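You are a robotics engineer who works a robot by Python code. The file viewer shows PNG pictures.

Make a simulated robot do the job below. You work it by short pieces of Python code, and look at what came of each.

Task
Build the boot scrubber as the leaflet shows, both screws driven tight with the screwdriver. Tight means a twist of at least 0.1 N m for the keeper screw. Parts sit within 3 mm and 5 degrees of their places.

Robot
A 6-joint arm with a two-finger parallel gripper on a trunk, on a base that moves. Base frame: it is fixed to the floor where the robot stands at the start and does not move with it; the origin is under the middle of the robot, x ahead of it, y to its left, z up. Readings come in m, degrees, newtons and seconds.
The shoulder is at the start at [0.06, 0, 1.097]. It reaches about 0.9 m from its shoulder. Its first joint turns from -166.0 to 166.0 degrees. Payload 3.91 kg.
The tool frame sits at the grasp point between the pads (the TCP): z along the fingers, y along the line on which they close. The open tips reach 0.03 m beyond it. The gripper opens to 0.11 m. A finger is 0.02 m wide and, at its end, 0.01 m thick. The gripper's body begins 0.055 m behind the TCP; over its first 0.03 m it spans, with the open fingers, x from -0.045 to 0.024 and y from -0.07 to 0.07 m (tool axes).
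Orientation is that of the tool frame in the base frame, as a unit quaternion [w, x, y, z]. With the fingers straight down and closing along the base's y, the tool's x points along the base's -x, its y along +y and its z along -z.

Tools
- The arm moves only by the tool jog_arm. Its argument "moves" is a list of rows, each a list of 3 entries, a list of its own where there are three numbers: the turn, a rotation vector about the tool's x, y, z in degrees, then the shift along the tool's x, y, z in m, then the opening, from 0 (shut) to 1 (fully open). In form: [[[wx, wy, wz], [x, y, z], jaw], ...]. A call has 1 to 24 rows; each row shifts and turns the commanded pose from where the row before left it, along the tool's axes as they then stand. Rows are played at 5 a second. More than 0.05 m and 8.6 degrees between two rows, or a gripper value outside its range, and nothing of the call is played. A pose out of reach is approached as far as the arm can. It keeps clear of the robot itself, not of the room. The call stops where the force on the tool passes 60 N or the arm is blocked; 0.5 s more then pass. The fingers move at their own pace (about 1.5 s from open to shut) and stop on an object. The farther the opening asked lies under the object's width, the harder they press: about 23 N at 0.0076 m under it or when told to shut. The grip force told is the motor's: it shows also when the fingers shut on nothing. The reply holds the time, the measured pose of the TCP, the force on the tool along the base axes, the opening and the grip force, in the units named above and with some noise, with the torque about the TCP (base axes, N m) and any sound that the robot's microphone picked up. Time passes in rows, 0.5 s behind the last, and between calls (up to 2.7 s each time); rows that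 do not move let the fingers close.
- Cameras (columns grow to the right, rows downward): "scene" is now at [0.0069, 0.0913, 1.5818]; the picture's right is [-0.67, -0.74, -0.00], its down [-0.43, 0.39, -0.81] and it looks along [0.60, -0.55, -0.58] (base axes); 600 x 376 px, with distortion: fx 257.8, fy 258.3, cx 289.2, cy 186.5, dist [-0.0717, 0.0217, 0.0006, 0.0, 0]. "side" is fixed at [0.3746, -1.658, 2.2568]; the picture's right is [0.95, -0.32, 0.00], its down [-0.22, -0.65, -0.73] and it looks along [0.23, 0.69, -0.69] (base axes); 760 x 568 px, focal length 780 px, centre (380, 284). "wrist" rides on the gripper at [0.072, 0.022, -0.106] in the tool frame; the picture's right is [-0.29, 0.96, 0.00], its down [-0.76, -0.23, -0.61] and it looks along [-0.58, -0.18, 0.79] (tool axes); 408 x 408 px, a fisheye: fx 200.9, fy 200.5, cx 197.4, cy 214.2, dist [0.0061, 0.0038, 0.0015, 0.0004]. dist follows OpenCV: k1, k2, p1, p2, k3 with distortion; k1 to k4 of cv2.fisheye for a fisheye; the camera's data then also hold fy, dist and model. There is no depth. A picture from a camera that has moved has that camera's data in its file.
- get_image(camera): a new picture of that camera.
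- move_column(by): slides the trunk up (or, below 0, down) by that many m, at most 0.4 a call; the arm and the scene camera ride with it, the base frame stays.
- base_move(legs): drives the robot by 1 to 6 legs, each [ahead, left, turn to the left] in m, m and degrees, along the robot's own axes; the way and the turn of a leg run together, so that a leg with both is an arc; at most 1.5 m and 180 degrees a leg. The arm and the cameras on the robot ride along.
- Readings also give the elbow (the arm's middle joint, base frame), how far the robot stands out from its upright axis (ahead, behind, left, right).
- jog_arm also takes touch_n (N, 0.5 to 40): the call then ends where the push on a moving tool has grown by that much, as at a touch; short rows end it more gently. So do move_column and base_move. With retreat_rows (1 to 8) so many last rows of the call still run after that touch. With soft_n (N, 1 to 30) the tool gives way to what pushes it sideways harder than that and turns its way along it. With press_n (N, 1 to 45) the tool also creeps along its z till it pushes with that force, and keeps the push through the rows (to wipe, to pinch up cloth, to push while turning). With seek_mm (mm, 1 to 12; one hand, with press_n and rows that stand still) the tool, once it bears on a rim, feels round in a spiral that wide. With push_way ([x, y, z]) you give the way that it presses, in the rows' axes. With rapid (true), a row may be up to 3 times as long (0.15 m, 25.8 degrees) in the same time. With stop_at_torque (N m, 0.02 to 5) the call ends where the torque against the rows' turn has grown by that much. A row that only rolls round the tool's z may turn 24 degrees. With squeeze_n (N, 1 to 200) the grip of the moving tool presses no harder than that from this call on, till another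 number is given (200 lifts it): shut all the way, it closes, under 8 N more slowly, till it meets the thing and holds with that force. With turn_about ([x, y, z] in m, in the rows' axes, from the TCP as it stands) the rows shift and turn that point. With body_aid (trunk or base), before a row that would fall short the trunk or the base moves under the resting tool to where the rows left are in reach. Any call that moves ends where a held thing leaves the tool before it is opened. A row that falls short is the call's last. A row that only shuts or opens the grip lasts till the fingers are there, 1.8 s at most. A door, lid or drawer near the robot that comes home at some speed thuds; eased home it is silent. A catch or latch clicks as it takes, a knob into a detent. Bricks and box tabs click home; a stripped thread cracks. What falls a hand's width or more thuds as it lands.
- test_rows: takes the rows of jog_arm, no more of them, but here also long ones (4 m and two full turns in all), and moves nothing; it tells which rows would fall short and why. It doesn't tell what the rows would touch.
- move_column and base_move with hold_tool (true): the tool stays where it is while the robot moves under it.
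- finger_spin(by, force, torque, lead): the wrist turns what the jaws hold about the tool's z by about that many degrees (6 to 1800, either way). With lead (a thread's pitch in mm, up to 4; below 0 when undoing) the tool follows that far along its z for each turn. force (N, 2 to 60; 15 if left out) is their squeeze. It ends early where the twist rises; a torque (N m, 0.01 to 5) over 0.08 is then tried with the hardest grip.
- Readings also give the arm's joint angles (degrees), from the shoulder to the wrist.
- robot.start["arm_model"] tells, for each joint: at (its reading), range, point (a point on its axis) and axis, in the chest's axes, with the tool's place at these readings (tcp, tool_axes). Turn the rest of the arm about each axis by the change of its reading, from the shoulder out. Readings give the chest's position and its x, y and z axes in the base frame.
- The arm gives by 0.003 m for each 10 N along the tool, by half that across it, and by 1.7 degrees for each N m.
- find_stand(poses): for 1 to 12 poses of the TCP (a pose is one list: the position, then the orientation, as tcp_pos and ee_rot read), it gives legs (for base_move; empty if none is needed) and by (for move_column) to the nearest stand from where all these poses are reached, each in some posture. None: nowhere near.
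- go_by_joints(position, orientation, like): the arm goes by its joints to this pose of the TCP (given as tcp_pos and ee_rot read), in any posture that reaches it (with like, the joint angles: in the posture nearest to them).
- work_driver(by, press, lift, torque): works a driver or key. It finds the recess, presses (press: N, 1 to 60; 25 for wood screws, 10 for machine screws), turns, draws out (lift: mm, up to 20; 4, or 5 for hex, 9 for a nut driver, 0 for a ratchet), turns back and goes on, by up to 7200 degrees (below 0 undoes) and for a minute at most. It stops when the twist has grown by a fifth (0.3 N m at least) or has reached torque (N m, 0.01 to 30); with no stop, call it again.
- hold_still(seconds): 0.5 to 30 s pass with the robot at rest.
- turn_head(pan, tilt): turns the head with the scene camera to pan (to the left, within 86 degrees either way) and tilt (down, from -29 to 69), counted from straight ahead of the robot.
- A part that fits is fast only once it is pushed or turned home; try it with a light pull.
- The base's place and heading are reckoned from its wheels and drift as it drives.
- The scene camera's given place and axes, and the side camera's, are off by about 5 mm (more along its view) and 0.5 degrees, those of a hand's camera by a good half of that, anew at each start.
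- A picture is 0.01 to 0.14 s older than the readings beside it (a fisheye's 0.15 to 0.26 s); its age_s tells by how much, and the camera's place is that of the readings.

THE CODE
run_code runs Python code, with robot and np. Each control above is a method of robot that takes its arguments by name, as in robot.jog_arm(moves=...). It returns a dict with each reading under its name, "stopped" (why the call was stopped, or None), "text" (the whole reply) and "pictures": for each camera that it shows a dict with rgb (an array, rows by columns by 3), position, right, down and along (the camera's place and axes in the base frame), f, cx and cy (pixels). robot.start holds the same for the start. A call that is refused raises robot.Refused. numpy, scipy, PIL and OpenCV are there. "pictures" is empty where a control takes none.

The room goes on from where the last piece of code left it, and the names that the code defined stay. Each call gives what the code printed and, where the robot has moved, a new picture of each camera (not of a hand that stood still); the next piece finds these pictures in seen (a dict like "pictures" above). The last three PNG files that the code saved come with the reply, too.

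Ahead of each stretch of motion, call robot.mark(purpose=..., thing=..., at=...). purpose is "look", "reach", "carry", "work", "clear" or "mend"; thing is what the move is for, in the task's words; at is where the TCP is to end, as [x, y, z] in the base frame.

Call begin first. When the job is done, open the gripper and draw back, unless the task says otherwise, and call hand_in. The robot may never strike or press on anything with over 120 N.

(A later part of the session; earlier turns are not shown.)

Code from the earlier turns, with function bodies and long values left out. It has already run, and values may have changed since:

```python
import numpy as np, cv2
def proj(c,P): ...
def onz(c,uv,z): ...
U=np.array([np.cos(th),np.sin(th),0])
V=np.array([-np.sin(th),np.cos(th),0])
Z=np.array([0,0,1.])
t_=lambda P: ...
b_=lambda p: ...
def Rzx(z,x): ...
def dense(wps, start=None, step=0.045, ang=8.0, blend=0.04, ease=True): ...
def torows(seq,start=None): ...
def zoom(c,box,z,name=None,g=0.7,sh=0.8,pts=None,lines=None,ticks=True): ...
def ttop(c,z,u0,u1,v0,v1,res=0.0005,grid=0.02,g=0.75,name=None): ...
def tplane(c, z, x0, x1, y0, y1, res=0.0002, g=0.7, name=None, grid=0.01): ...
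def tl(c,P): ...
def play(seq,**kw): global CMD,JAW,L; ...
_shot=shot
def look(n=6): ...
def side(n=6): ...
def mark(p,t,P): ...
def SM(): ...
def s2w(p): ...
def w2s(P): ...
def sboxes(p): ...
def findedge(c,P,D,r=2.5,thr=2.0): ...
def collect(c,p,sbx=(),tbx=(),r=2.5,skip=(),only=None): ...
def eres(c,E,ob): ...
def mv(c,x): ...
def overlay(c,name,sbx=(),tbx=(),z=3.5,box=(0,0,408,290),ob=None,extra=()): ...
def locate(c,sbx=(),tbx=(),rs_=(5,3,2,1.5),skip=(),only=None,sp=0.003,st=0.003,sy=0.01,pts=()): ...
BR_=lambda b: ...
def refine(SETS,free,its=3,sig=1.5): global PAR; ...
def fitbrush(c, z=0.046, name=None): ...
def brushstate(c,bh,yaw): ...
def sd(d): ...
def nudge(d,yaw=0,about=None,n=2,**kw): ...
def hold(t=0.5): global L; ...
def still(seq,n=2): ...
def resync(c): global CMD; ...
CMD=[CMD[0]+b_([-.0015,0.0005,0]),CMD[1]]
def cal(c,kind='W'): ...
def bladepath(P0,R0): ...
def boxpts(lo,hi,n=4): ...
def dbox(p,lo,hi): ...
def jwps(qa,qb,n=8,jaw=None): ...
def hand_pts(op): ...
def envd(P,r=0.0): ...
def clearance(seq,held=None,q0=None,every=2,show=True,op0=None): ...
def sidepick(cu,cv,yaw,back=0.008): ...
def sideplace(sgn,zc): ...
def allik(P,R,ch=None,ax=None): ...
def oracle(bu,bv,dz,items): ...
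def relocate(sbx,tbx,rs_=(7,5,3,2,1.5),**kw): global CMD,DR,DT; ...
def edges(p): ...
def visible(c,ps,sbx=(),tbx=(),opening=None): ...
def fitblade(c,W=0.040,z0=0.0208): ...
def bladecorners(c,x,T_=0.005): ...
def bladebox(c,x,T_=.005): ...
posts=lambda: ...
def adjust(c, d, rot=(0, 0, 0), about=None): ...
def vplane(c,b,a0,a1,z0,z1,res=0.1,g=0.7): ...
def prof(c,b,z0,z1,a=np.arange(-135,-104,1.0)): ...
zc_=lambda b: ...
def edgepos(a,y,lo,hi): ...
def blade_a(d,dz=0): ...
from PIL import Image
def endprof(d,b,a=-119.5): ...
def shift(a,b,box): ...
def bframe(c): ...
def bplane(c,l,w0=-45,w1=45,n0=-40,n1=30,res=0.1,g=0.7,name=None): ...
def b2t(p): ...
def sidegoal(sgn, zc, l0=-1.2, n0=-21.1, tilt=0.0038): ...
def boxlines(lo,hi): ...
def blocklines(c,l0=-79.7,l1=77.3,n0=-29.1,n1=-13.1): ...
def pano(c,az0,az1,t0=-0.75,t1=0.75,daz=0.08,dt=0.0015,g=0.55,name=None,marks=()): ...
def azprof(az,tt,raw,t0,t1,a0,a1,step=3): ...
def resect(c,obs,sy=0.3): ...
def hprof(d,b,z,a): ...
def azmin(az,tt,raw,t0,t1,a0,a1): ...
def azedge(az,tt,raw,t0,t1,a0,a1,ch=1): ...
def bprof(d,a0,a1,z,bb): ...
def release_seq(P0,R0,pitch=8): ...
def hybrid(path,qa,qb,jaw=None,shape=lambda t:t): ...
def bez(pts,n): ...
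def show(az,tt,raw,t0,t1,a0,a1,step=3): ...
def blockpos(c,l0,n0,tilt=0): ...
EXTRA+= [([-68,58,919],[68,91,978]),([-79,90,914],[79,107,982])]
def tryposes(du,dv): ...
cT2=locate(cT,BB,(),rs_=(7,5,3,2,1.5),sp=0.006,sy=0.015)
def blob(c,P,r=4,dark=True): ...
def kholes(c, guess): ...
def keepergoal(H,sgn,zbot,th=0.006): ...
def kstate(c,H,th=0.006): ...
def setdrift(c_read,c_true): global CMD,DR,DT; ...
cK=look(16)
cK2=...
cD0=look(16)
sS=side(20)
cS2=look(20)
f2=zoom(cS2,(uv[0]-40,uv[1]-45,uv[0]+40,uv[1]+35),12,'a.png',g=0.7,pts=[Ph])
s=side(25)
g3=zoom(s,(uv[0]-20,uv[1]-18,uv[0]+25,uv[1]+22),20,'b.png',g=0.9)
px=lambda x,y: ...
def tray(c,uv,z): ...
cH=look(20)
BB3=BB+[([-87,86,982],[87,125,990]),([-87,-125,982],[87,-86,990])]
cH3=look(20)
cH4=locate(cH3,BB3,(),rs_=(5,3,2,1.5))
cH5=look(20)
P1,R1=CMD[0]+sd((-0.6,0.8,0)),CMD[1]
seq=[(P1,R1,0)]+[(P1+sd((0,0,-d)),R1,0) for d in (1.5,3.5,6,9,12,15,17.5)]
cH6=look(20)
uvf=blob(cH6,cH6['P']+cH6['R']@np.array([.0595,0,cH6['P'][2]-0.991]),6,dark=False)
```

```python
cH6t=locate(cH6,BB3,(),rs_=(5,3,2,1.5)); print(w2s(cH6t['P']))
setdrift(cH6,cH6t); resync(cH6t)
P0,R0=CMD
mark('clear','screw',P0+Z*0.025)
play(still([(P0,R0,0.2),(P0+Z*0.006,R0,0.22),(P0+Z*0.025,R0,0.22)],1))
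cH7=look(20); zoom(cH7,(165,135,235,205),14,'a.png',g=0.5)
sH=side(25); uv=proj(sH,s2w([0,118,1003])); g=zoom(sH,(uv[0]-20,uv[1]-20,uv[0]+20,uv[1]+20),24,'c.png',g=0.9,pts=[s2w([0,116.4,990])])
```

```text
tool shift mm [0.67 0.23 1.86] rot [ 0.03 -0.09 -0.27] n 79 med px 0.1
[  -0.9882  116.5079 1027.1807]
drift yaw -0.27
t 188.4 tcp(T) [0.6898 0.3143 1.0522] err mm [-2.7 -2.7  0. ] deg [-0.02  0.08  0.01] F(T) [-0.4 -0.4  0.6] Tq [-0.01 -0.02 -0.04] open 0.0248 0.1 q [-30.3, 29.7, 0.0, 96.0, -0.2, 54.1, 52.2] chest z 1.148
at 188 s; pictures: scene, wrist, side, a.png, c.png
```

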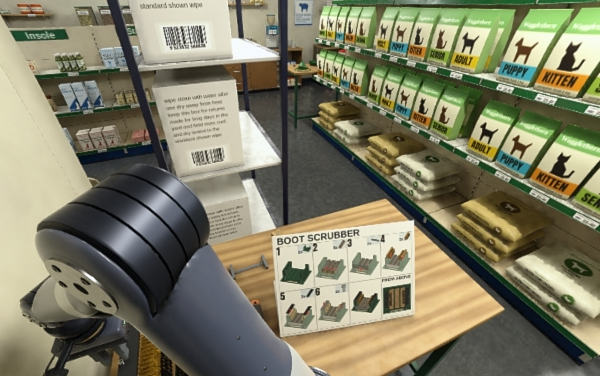

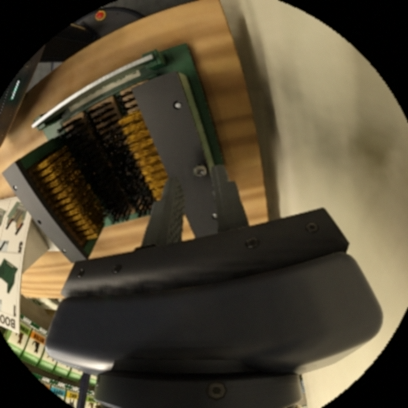

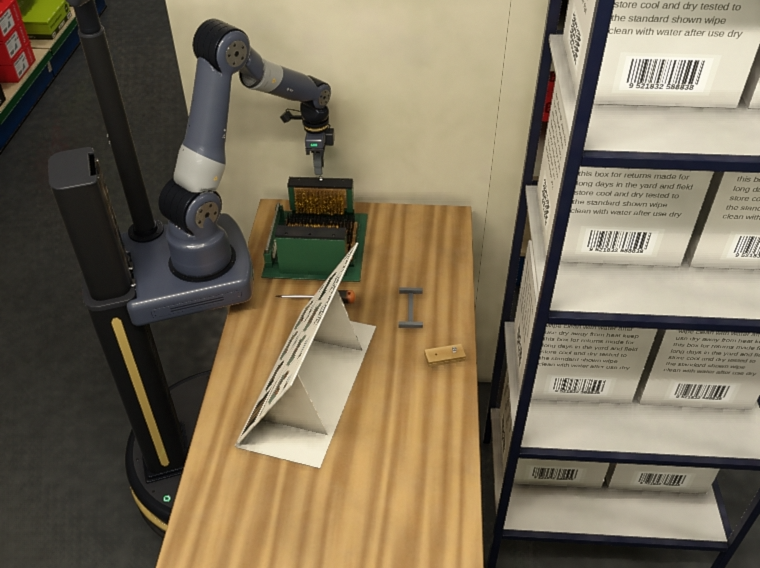

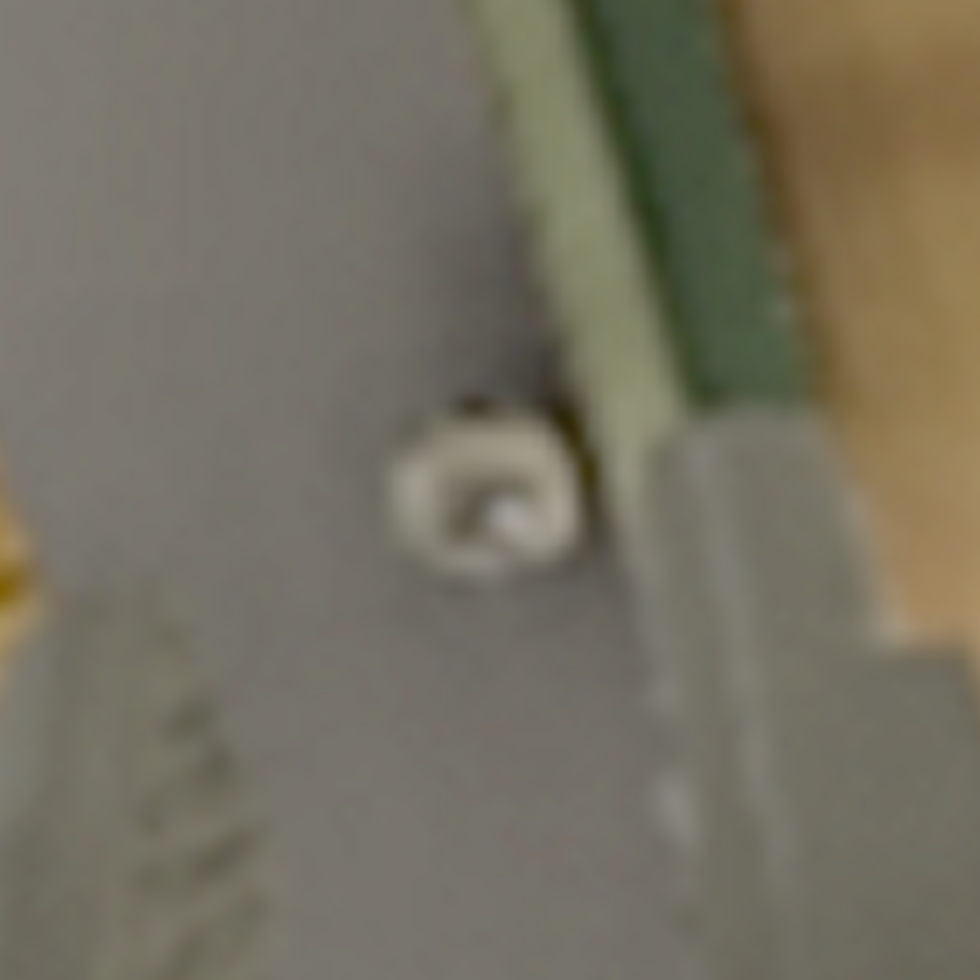

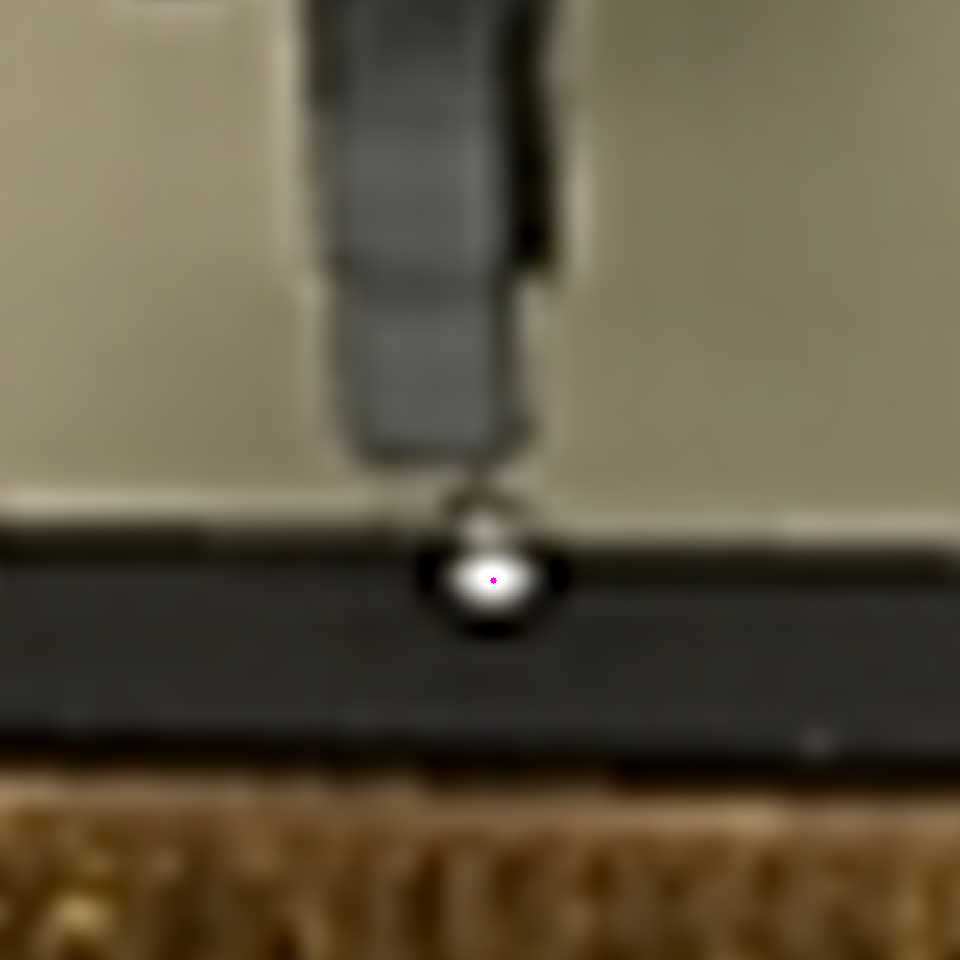

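```python
EXTRA.append(([-6,110,990],[6,123,1000]))
print(t_(onz(s,np.array(g3(760,465)),0.8785))-t_(onz(sS,np.array(g(322,392))*0+np.array(proj(sS,b_([1.016,-0.1888,0.8718]))),0.8785)))
P0,R0=CMD
Rs=Rzx(-Z,-U); Ps=b_([1.0535,-0.180,0.925])
wps=[(P0+Z*0.015+U*0.04-V*0.03,R0,0.22,0.03),(b_([0.96,0.08,1.06]),Rs,0.22,0.12),(b_([1.05,-0.14,1.0]),Rs,0.2,0.07),(Ps+Z*0.02,Rs,0.2,0.02),(Ps,Rs,0.2)]
seq=still(dense(wps),3)
clearance(seq,every=3)
tr=robot.test_rows(moves=torows(seq[:24]))['text']; print(tr,len(seq))
if 'every row' in tr:
    mark('reach','screw',b_([1.0535,-0.180,0.904]))
    play(seq)
    cS5=look(20); f5=zoom(cS5,(165,135,235,205),14,'a.png',g=0.7)
```

```text
[0.0423 0.0132 0.    ]
0 [0.71  0.303 1.059] [-27.  30.  95.  -0.  55.  49.] e0 {'scr': 28}
3 [0.806 0.22  1.065] [-10.  32.  90.   0.  58.  32.] e0 {}
6 [0.9   0.132 1.061] [ 5. 39. 79.  0. 62. 17.] e0 {}
9 [0.976 0.03  1.045] [17. 48. 66.  0. 66.  4.] e0 {}
12 [ 1.027 -0.083  1.015] [29. 58. 52.  0. 70. -8.] e0 {}
15 [ 1.053 -0.179  0.944] [ 37.  72.  37.   0.  71. -16.] e0 {}
18 [ 1.054 -0.18   0.925] [ 37.  74.  37.   0.  69. -16.] e0 {}
19 [ 1.054 -0.18   0.925] [ 37.  74.  37.   0.  69. -16.] e0 {}
worst {'scr': 28, 'tab': 42, 'wall': 72, 'leaf': 74, 'chest': 177}
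every row is in reach 20
t 193.1 tcp(T) [ 1.0509 -0.182   0.9248] err mm [-2.6 -2.  -0.2] deg [ 0.    0.   -0.08] F(T) [-0.9  0.4 -0.2] Tq [-0.02 -0.01  0.  ] open 0.0222 0.1 q [37.0, 72.8, 0.0, 39.1, -0.1, 68.0, -15.8] chest z 1.147
   mean F(T) [ 0.03 -0.02  0.1 ]
at 193 s; pictures: scene, wrist, side, a.png
```

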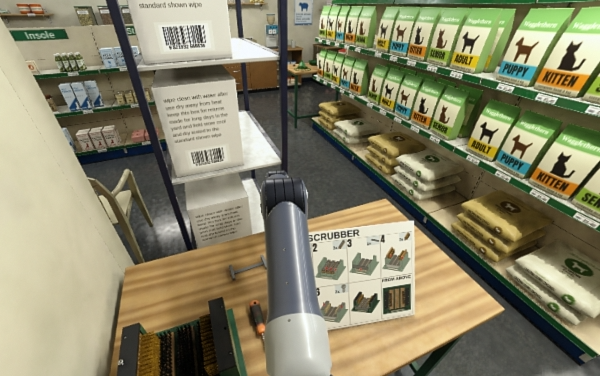

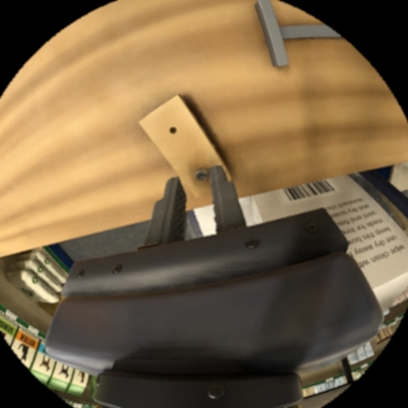

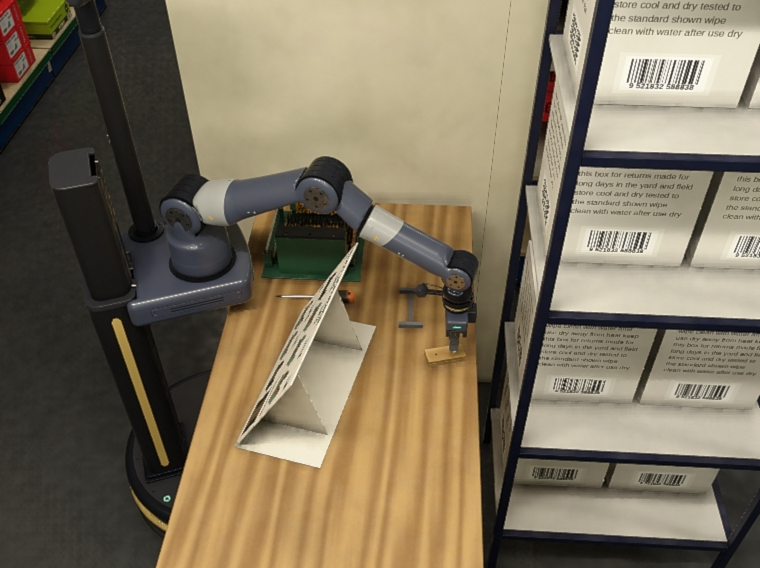

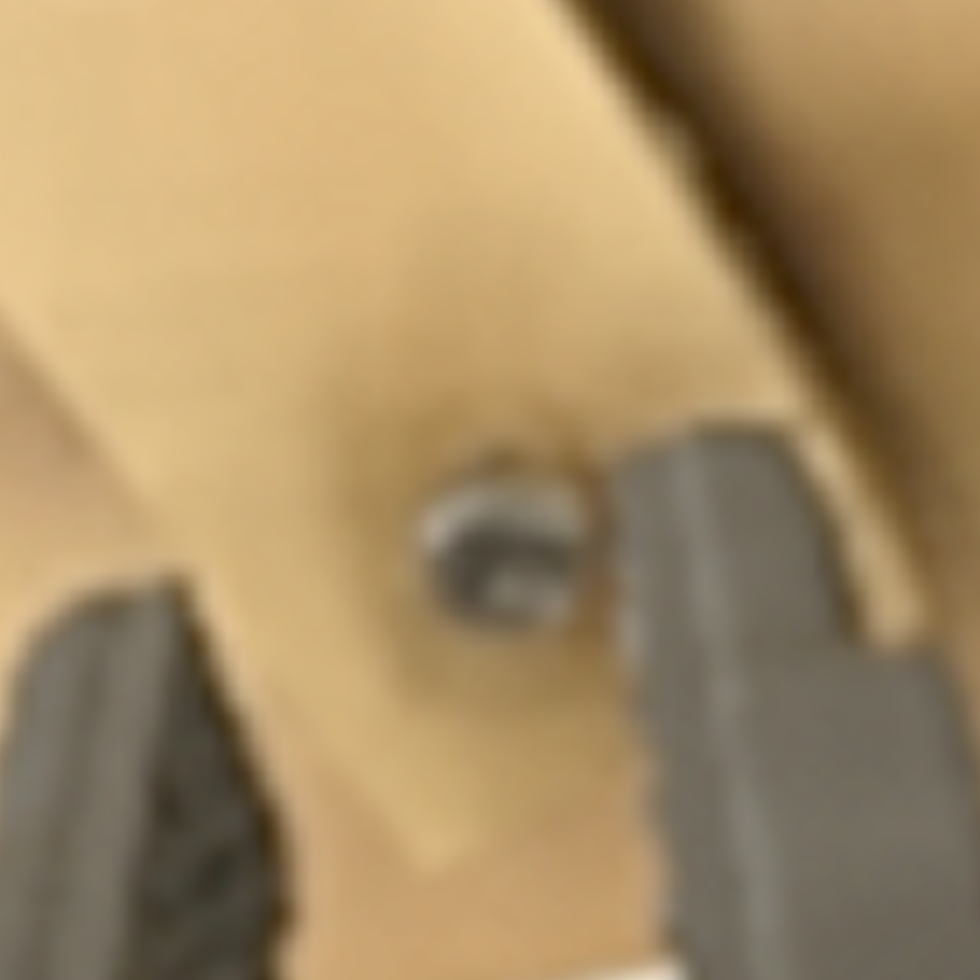

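```python
f6=zoom(cS5,(125,80,215,170),11,'a.png',g=0.8)
for z in (0.044,0.046,0.048,0.050): print(z,tray(cS5,px(505,555),z).round(2))
print(t_(cS5['P']))
for z in (0.036,): print('cS2 width at z_tool',z,np.linalg.norm(tray(cS2,f2(32,385),z)-tray(cS2,f2(535,65),z)))
```

```text
0.044 [-0.98  2.51 44.  ]
0.046 [-1.93  2.27 46.  ]
0.048 [-2.89  2.04 48.  ]
0.05 [-3.85  1.8  50.  ]
[ 1.0518 -0.181   0.9239]
cS2 width at z_tool 0.036 39.484334412009
at 193 s; pictures: a.png
```

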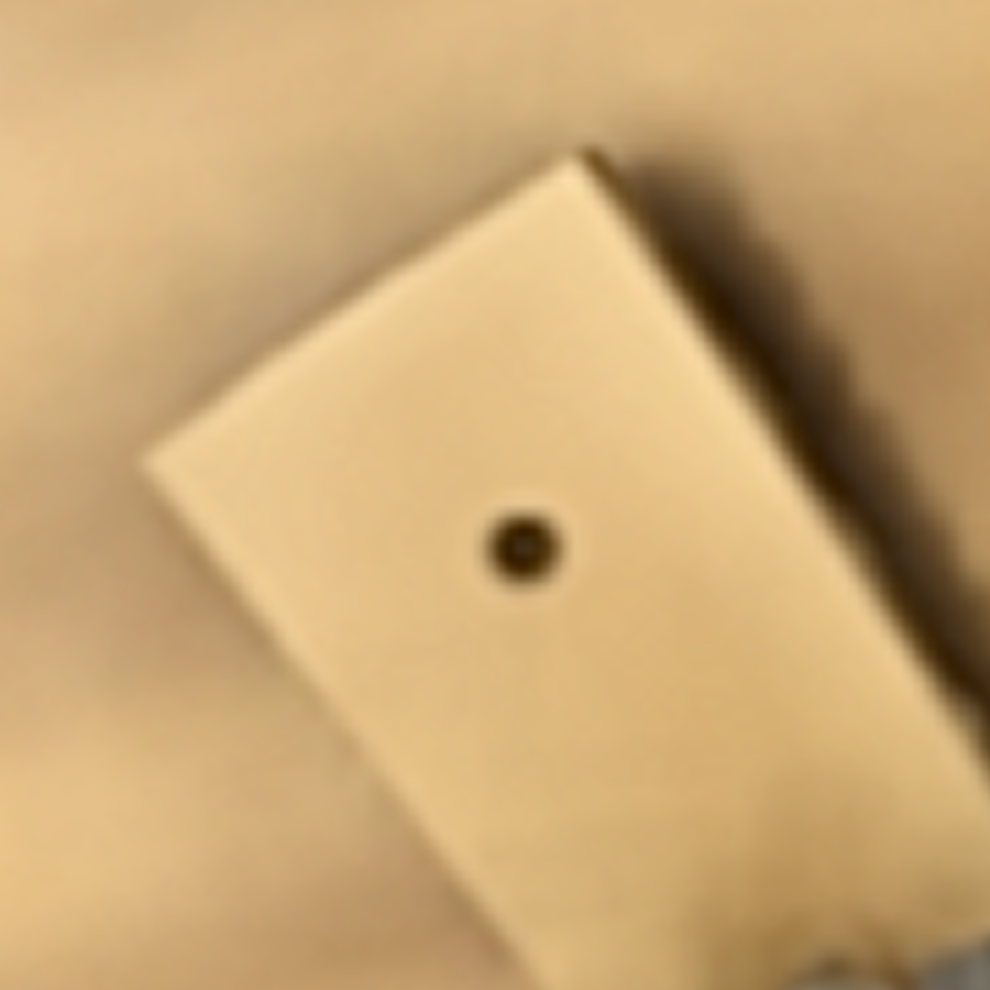

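```python
w=np.linalg.norm(tray(cS5,f6(138,462),0.056)-tray(cS5,f6(578,150),0.056)); zb=162*39.48/w-106; print('block top z_tool',zb)
dz=float(np.clip(zb-34.8,20,22.5)); zh=(27+dz)*1e-3; h=tray(cS5,px(505,555),zh); print(dz,h)
resync(cS5)
P1=CMD[0]+CMD[1]@np.array([h[0]*1e-3,h[1]*1e-3+0.0004,dz*1e-3])
play([(P1+Z*0.014,CMD[1],0.18),(P1+Z*0.005,CMD[1],0.16),(P1,CMD[1],0.16),(P1,CMD[1],0.16),(P1,CMD[1],0),(P1,CMD[1],0)])
cS6=look(20); zoom(cS6,(165,135,235,205),14,'a.png',g=0.6)
```

```text
block top z_tool 53.35021857485788
20.0 [-2.4127  2.1539 47.    ]
t 194.7 tcp(T) [ 1.0522 -0.1795  0.903 ] err mm [-2.  -1.  -0.9] deg [0.16 0.15 0.12] F(T) [-0.2 -0.5  1.3] Tq [-0.01  0.04  0.02] open 0.0098 23.2 q [36.6, 75.3, 0.0, 37.5, -0.2, 67.3, -15.4] chest z 1.147
   mean F(T) [0.01 0.1  0.24]
at 195 s; pictures: scene, wrist, side, a.png
```

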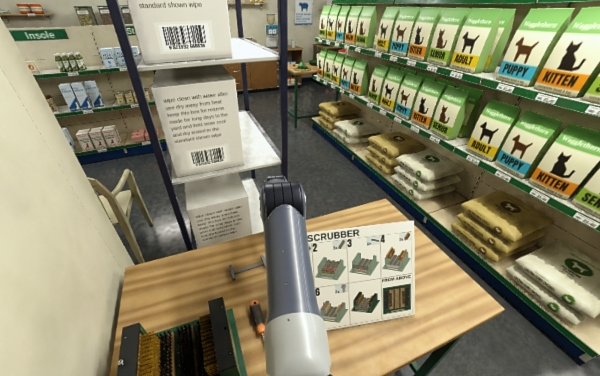

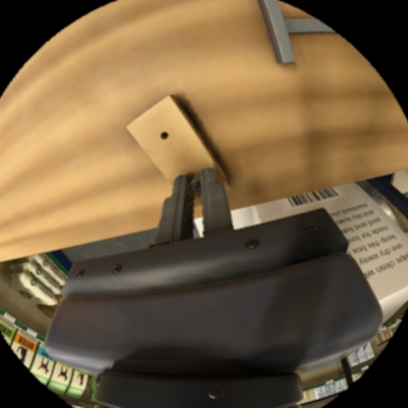

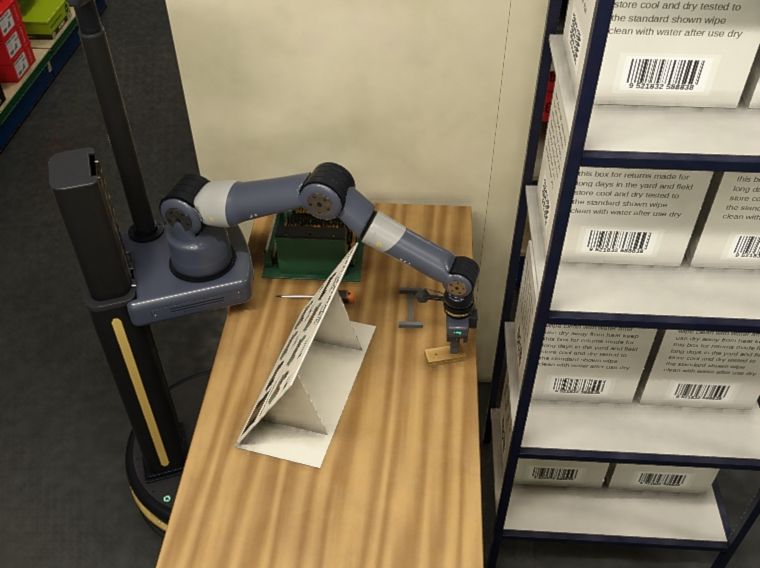

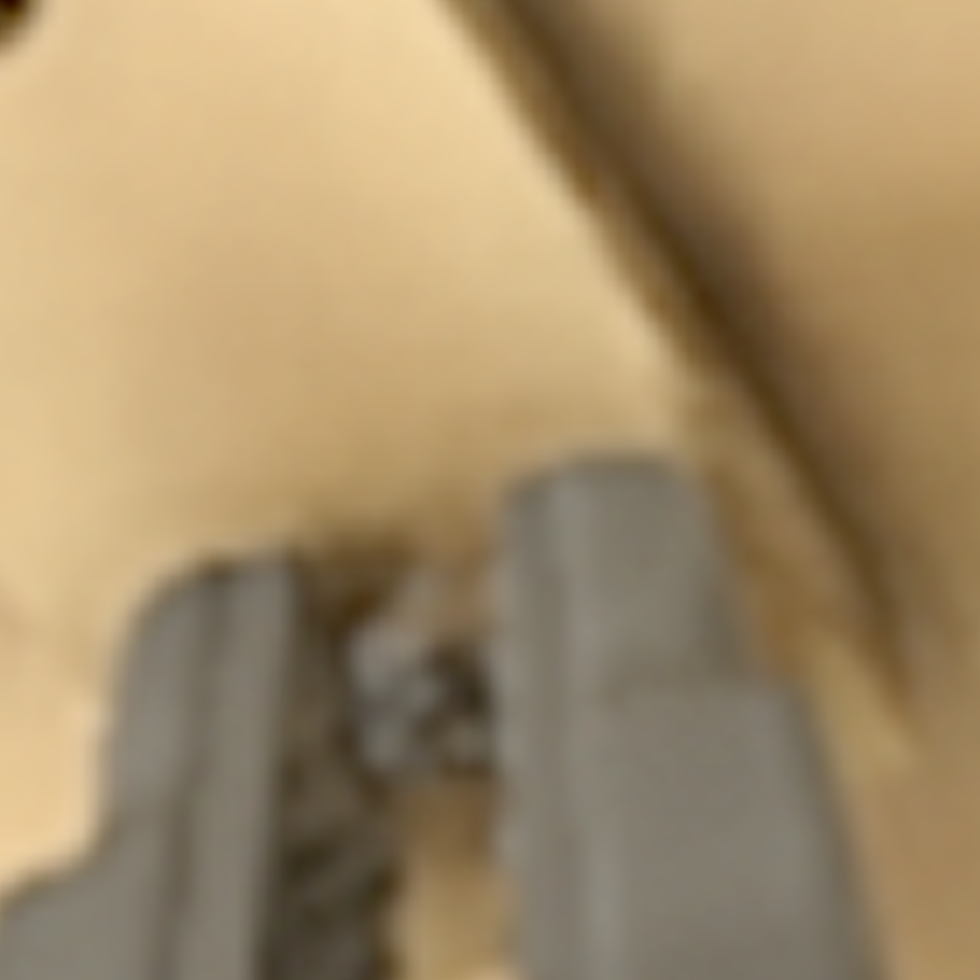

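```python
resync(cS6); P0,R0=CMD
Rs=Rzx(-Z,-SM()[0][:,0]); TIP=np.array([0.0,-0.0003,0.045])
Pp=s2w([0,-116.4,996])-Rs@TIP
mark('carry','screw',s2w([0,-116.4,1026]))
pre=[(P0+Z*d,R0,0) for d in (0.003,0.009,0.02)]
wps=[(P0+Z*0.07,R0,0,0.03),(b_([1.03,-0.10,1.03]),Rs,0,0.06),(b_([0.92,0.06,1.07]),Rs,0,0.1),(Pp+Z*0.022+U*0.03,Rs,0,0.03),(Pp+Z*0.004,Rs,0,0.003)]
seq=pre+dense(wps,start=(pre[-1][0],R0))+[(Pp,Rs,0)]*4
clearance(seq,np.array([TIP]),op0=.01,every=3)
play(seq)
cH=look(20)
cH2=locate(cH,BB3,(),rs_=(5,3,2,1.5))
zoom(cH2,(165,135,235,205),14,'a.png',g=0.5,pts=[s2w([0,-116.4,990.5])])
print(w2s(cH2['P']),t_(cH2['R'][:,2]))
zk=cH2['P'][2]-0.9915
f=tplane(cH,zk,-0.02,0.095,-0.02,0.04,res=0.0001,name='b.png',grid=0.005,g=0.55)
uvf=blob(cH2,s2w([-59.7,-116.4,990.5]),5,dark=False); print(zk,'front pin',tray(cH,uvf,zk).round(2))
sH=side(25); uv=proj(sH,s2w([0,-116,1003])); g=zoom(sH,(uv[0]-20,uv[1]-20,uv[0]+20,uv[1]+20),24,'c.png',g=0.9)
```

```text
0 [ 1.055 -0.18   0.905] [ 37.  76.  37.  -0.  68. -15.] e0 {'tab': 21, 'h_tab': 7}
3 [ 1.055 -0.18   0.946] [ 37.  72.  37.  -0.  71. -15.] e0 {}
6 [ 1.023 -0.094  1.028] [30. 56. 53.  0. 71. -8.] e0 {}
9 [0.95  0.01  1.057] [19. 43. 73.  0. 64.  2.] e0 {}
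12 [0.837 0.07  1.067] [10. 28. 95. -0. 56. 11.] e0 {}
15 [0.709 0.084 1.055] [  3.  14. 118.  -0.  48.  19.] e0 {'scr': 33, 'h_scr': 18}
18 [0.692 0.084 1.041] [  2.  14. 122.  -0.  44.  20.] e0 {'scr': 18, 'h_scr': 3}
20 [0.692 0.084 1.041] [  2.  14. 122.  -0.  44.  20.] e0 {'scr': 18, 'h_scr': 3}
worst {'scr': 18, 'tab': 21, 'wall': 291, 'leaf': 64, 'chest': 102, 'h_scr': 3, 'h_tab': 7, 'h_wall': 365, 'h_leaf': 148, 'h_chest': 157}
t 199.6 tcp(T) [0.6907 0.0847 1.0421] err mm [-1.5  0.3  1.1] deg [ 0.15 -0.2   0.33] F(T) [ 0.1  0.4 -0.4] Tq [-0.02  0.    0.  ] open 0.0098 23.5 q [1.8, 13.4, 0.0, 122.0, 0.3, 44.3, 19.1] chest z 1.1469
   mean F(T) [ 0.04  0.3  -0.05]
tool shift mm [ 2.15 -0.8   1.43] rot [-0.08  0.05  0.24] n 46 med px 0.08
[  -0.2123 -114.8124 1042.6314] [ 0.0006  0.0038 -1.    ]
0.051131411939211 front pin [59.33 -2.2  51.13]
at 200 s; pictures: scene, wrist, side, a.png, b.png, c.png
```

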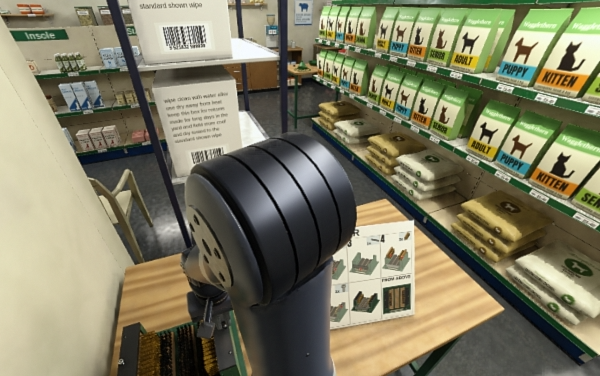

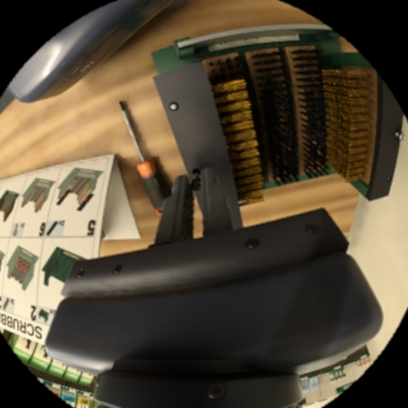

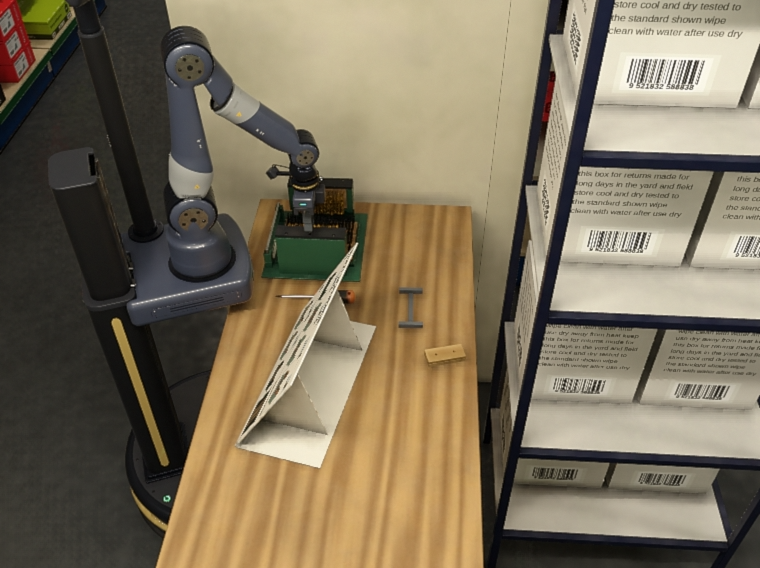

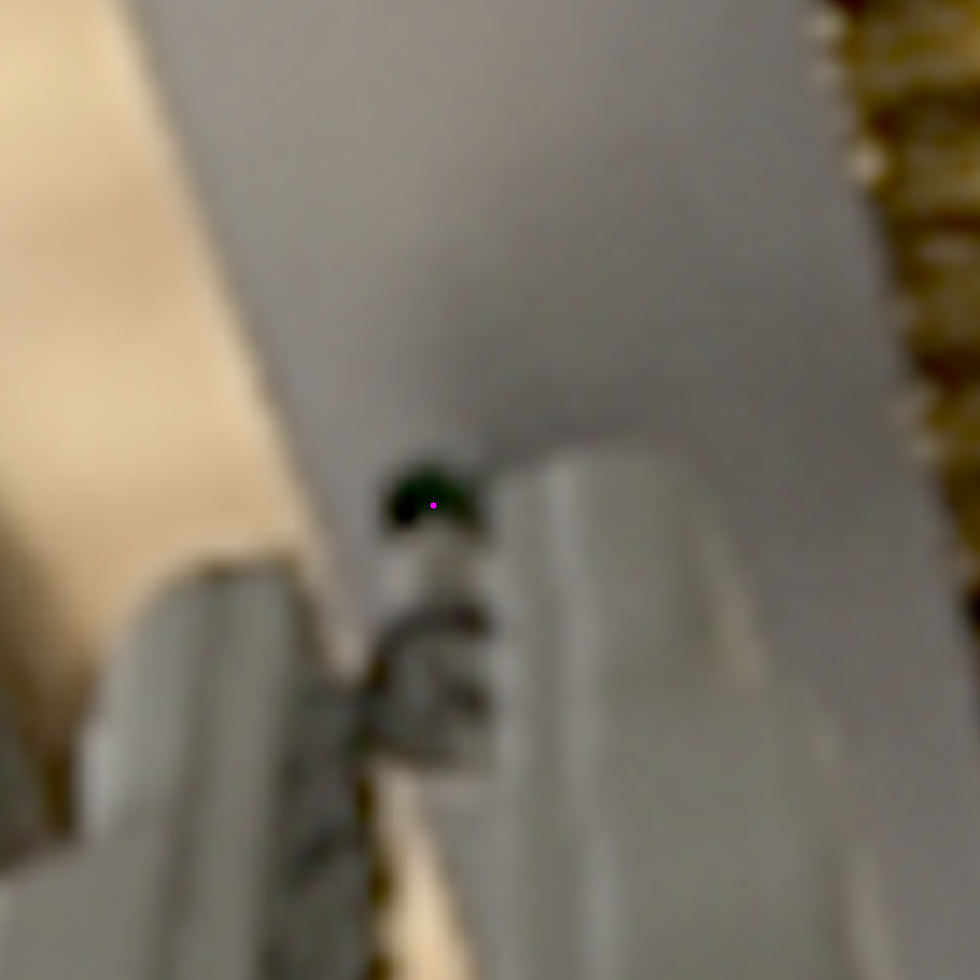

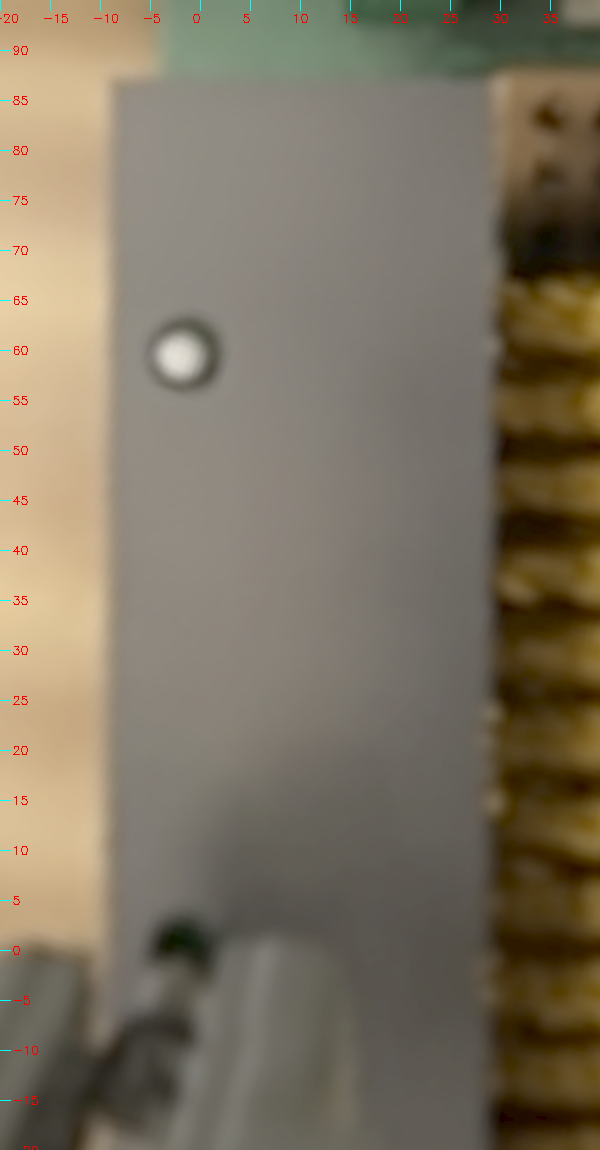

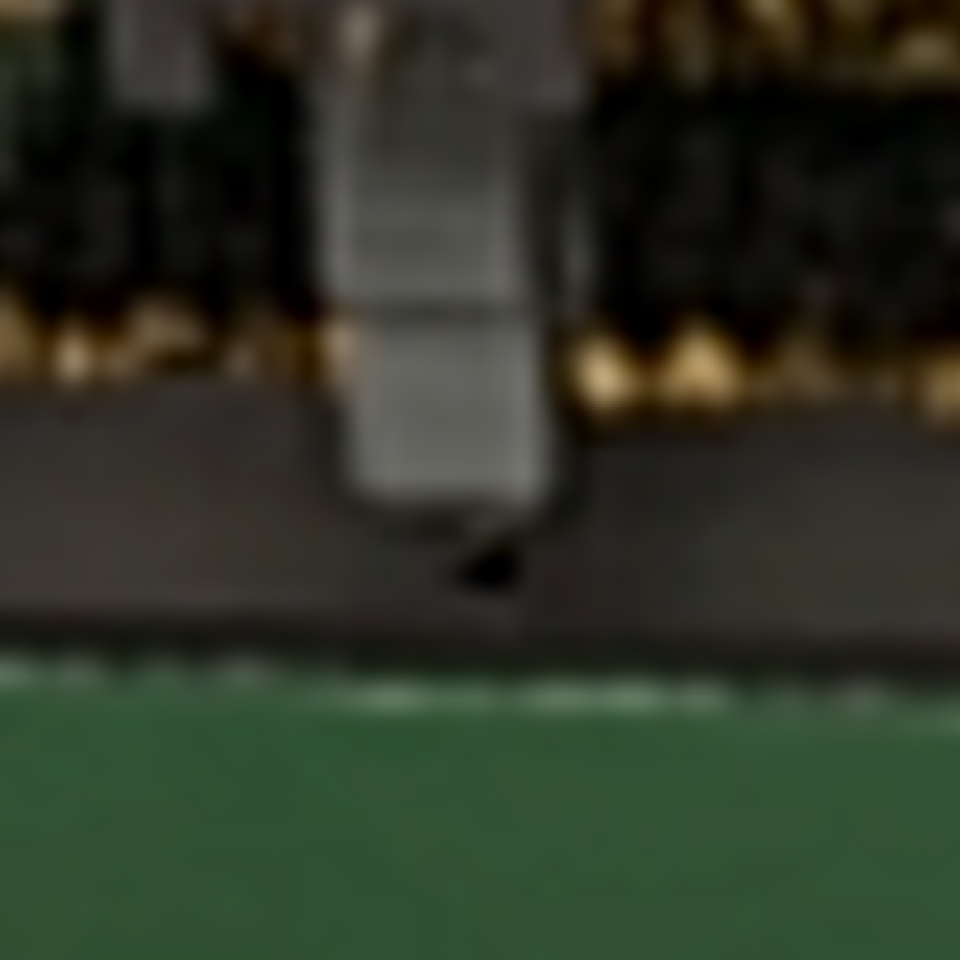

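```python
P1,R1=CMD[0]+sd((-0.4,-0.6,-1)),CMD[1]
seq=[(P1,R1,0)]+[(P1+sd((0,0,-d)),R1,0) for d in (2,4.5,7,10,13,16,18.5,20)]
play(seq,touch_n=4)
cH6=look(20); zoom(cH6,(165,135,235,205),14,'a.png',g=0.5)
cH6t=locate(cH6,BB3,(),rs_=(5,3,2,1.5)); print(w2s(cH6t['P']))
zk=cH6t['P'][2]-0.9915; uvf=blob(cH6t,s2w([-59.7,-116.4,990.5]),6,dark=False); print(zk,'front pin',tray(cH6,uvf,zk).round(2))
```

```text
t 201.9 tcp(T) [0.6888 0.0832 1.0243] err mm [-3.  -0.6  0. ] deg [ 0.15 -0.2   0.33] F(T) [-0.2 -1.7  0.7] Tq [-0.04  0.06  0.01] open 0.0098 22.6 q [1.9, 16.4, 0.0, 123.1, 0.1, 40.4, 19.2] chest z 1.1469
   >> ["stopped in row 9: the force on the tool changed by as much as was asked; the commanded pose now lies on the row's line, as far along as the tool got"]
tool shift mm [1.55 0.38 0.53] rot [-0.13 -0.01  0.32] n 39 med px 0.08
[   0.0052 -116.3573 1023.5828]
0.032082769484253815 front pin [59.78 -0.05 32.08]
at 202 s; pictures: scene, wrist, side, a.png
```

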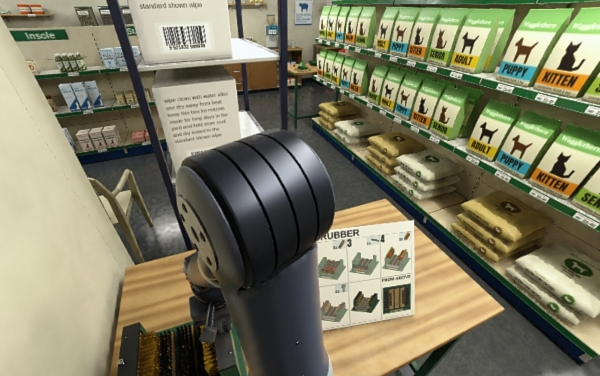

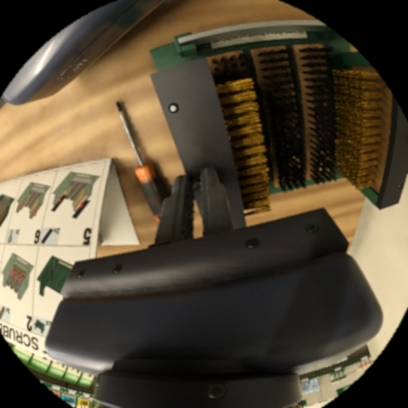

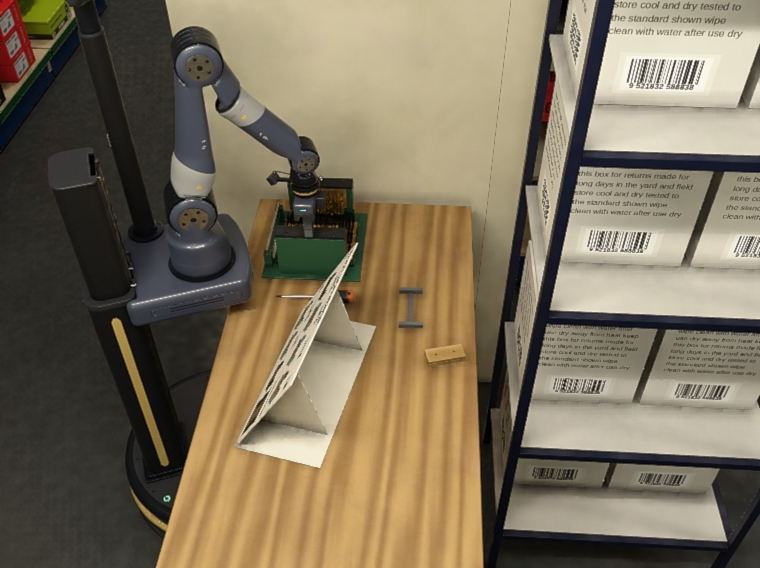

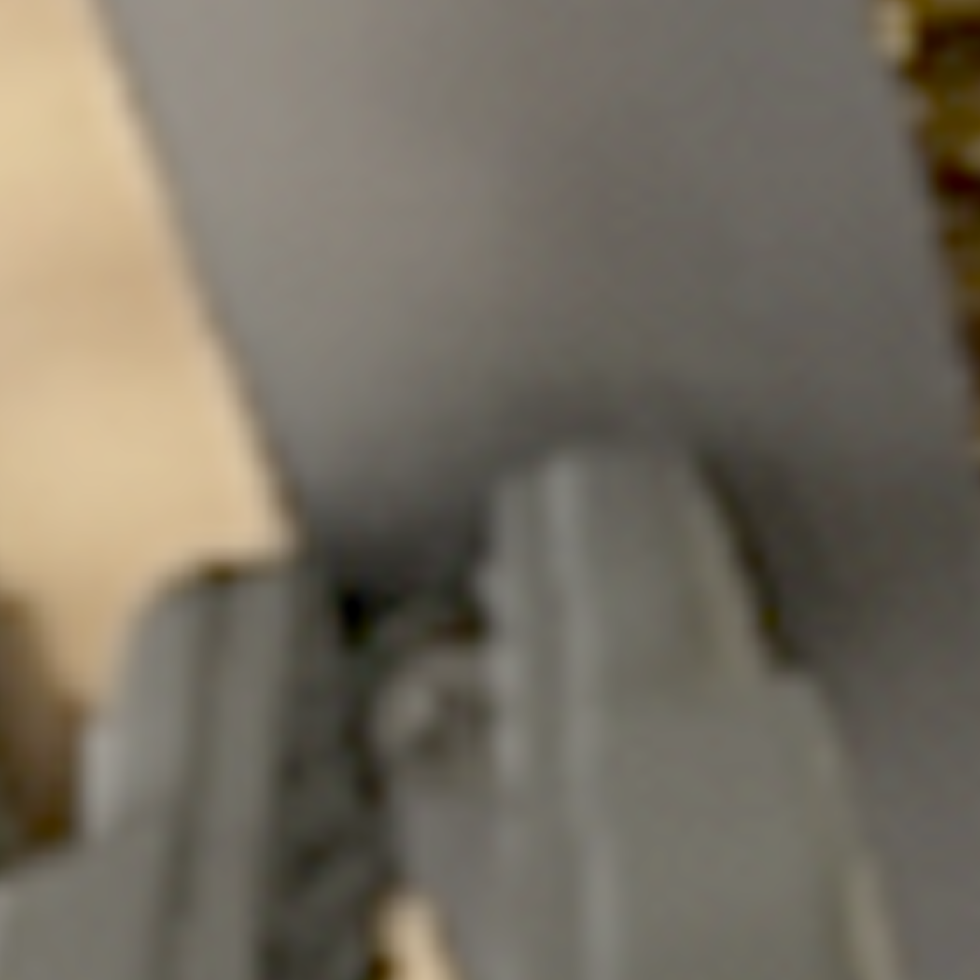

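```python
cD0t=locate(cD0,BB3,(),rs_=(5,3,2,1.5))
setdrift(cH6,cH6t); resync(cH6t)
ims=[ttop(cx,0.867,0.59,0.83,-0.05,0.04,0.00024).img for cx in (cD0t,cH2,cT2)]
s=side(20); ims.append(ttop(s,0.867,0.59,0.83,-0.05,0.04,0.00024).img)
Image.fromarray(np.hstack(ims)).save('a.png')
uv=proj(cK2,b_([0.79,-0.01,0.867])); zoom(cK,(0,170,50,240),12,'b.png')
sc=_shot('scene',10); Image.fromarray(np.asarray(sc['rgb']).astype(np.uint8)).save('c.png')
for cx in (cD0t,cH2,cT2): print(t_(cx['position']))
```

```text
tool shift mm [ 1.05  0.51 -0.07] rot [-0.07  0.01 -0.02] n 37 med px 0.07
drift yaw 0.32
[0.6349 0.1171 1.1507]
[0.62   0.1055 1.151 ]
[0.7525 0.2044 1.1571]
at 202 s; pictures: a.png, b.png, c.png
```

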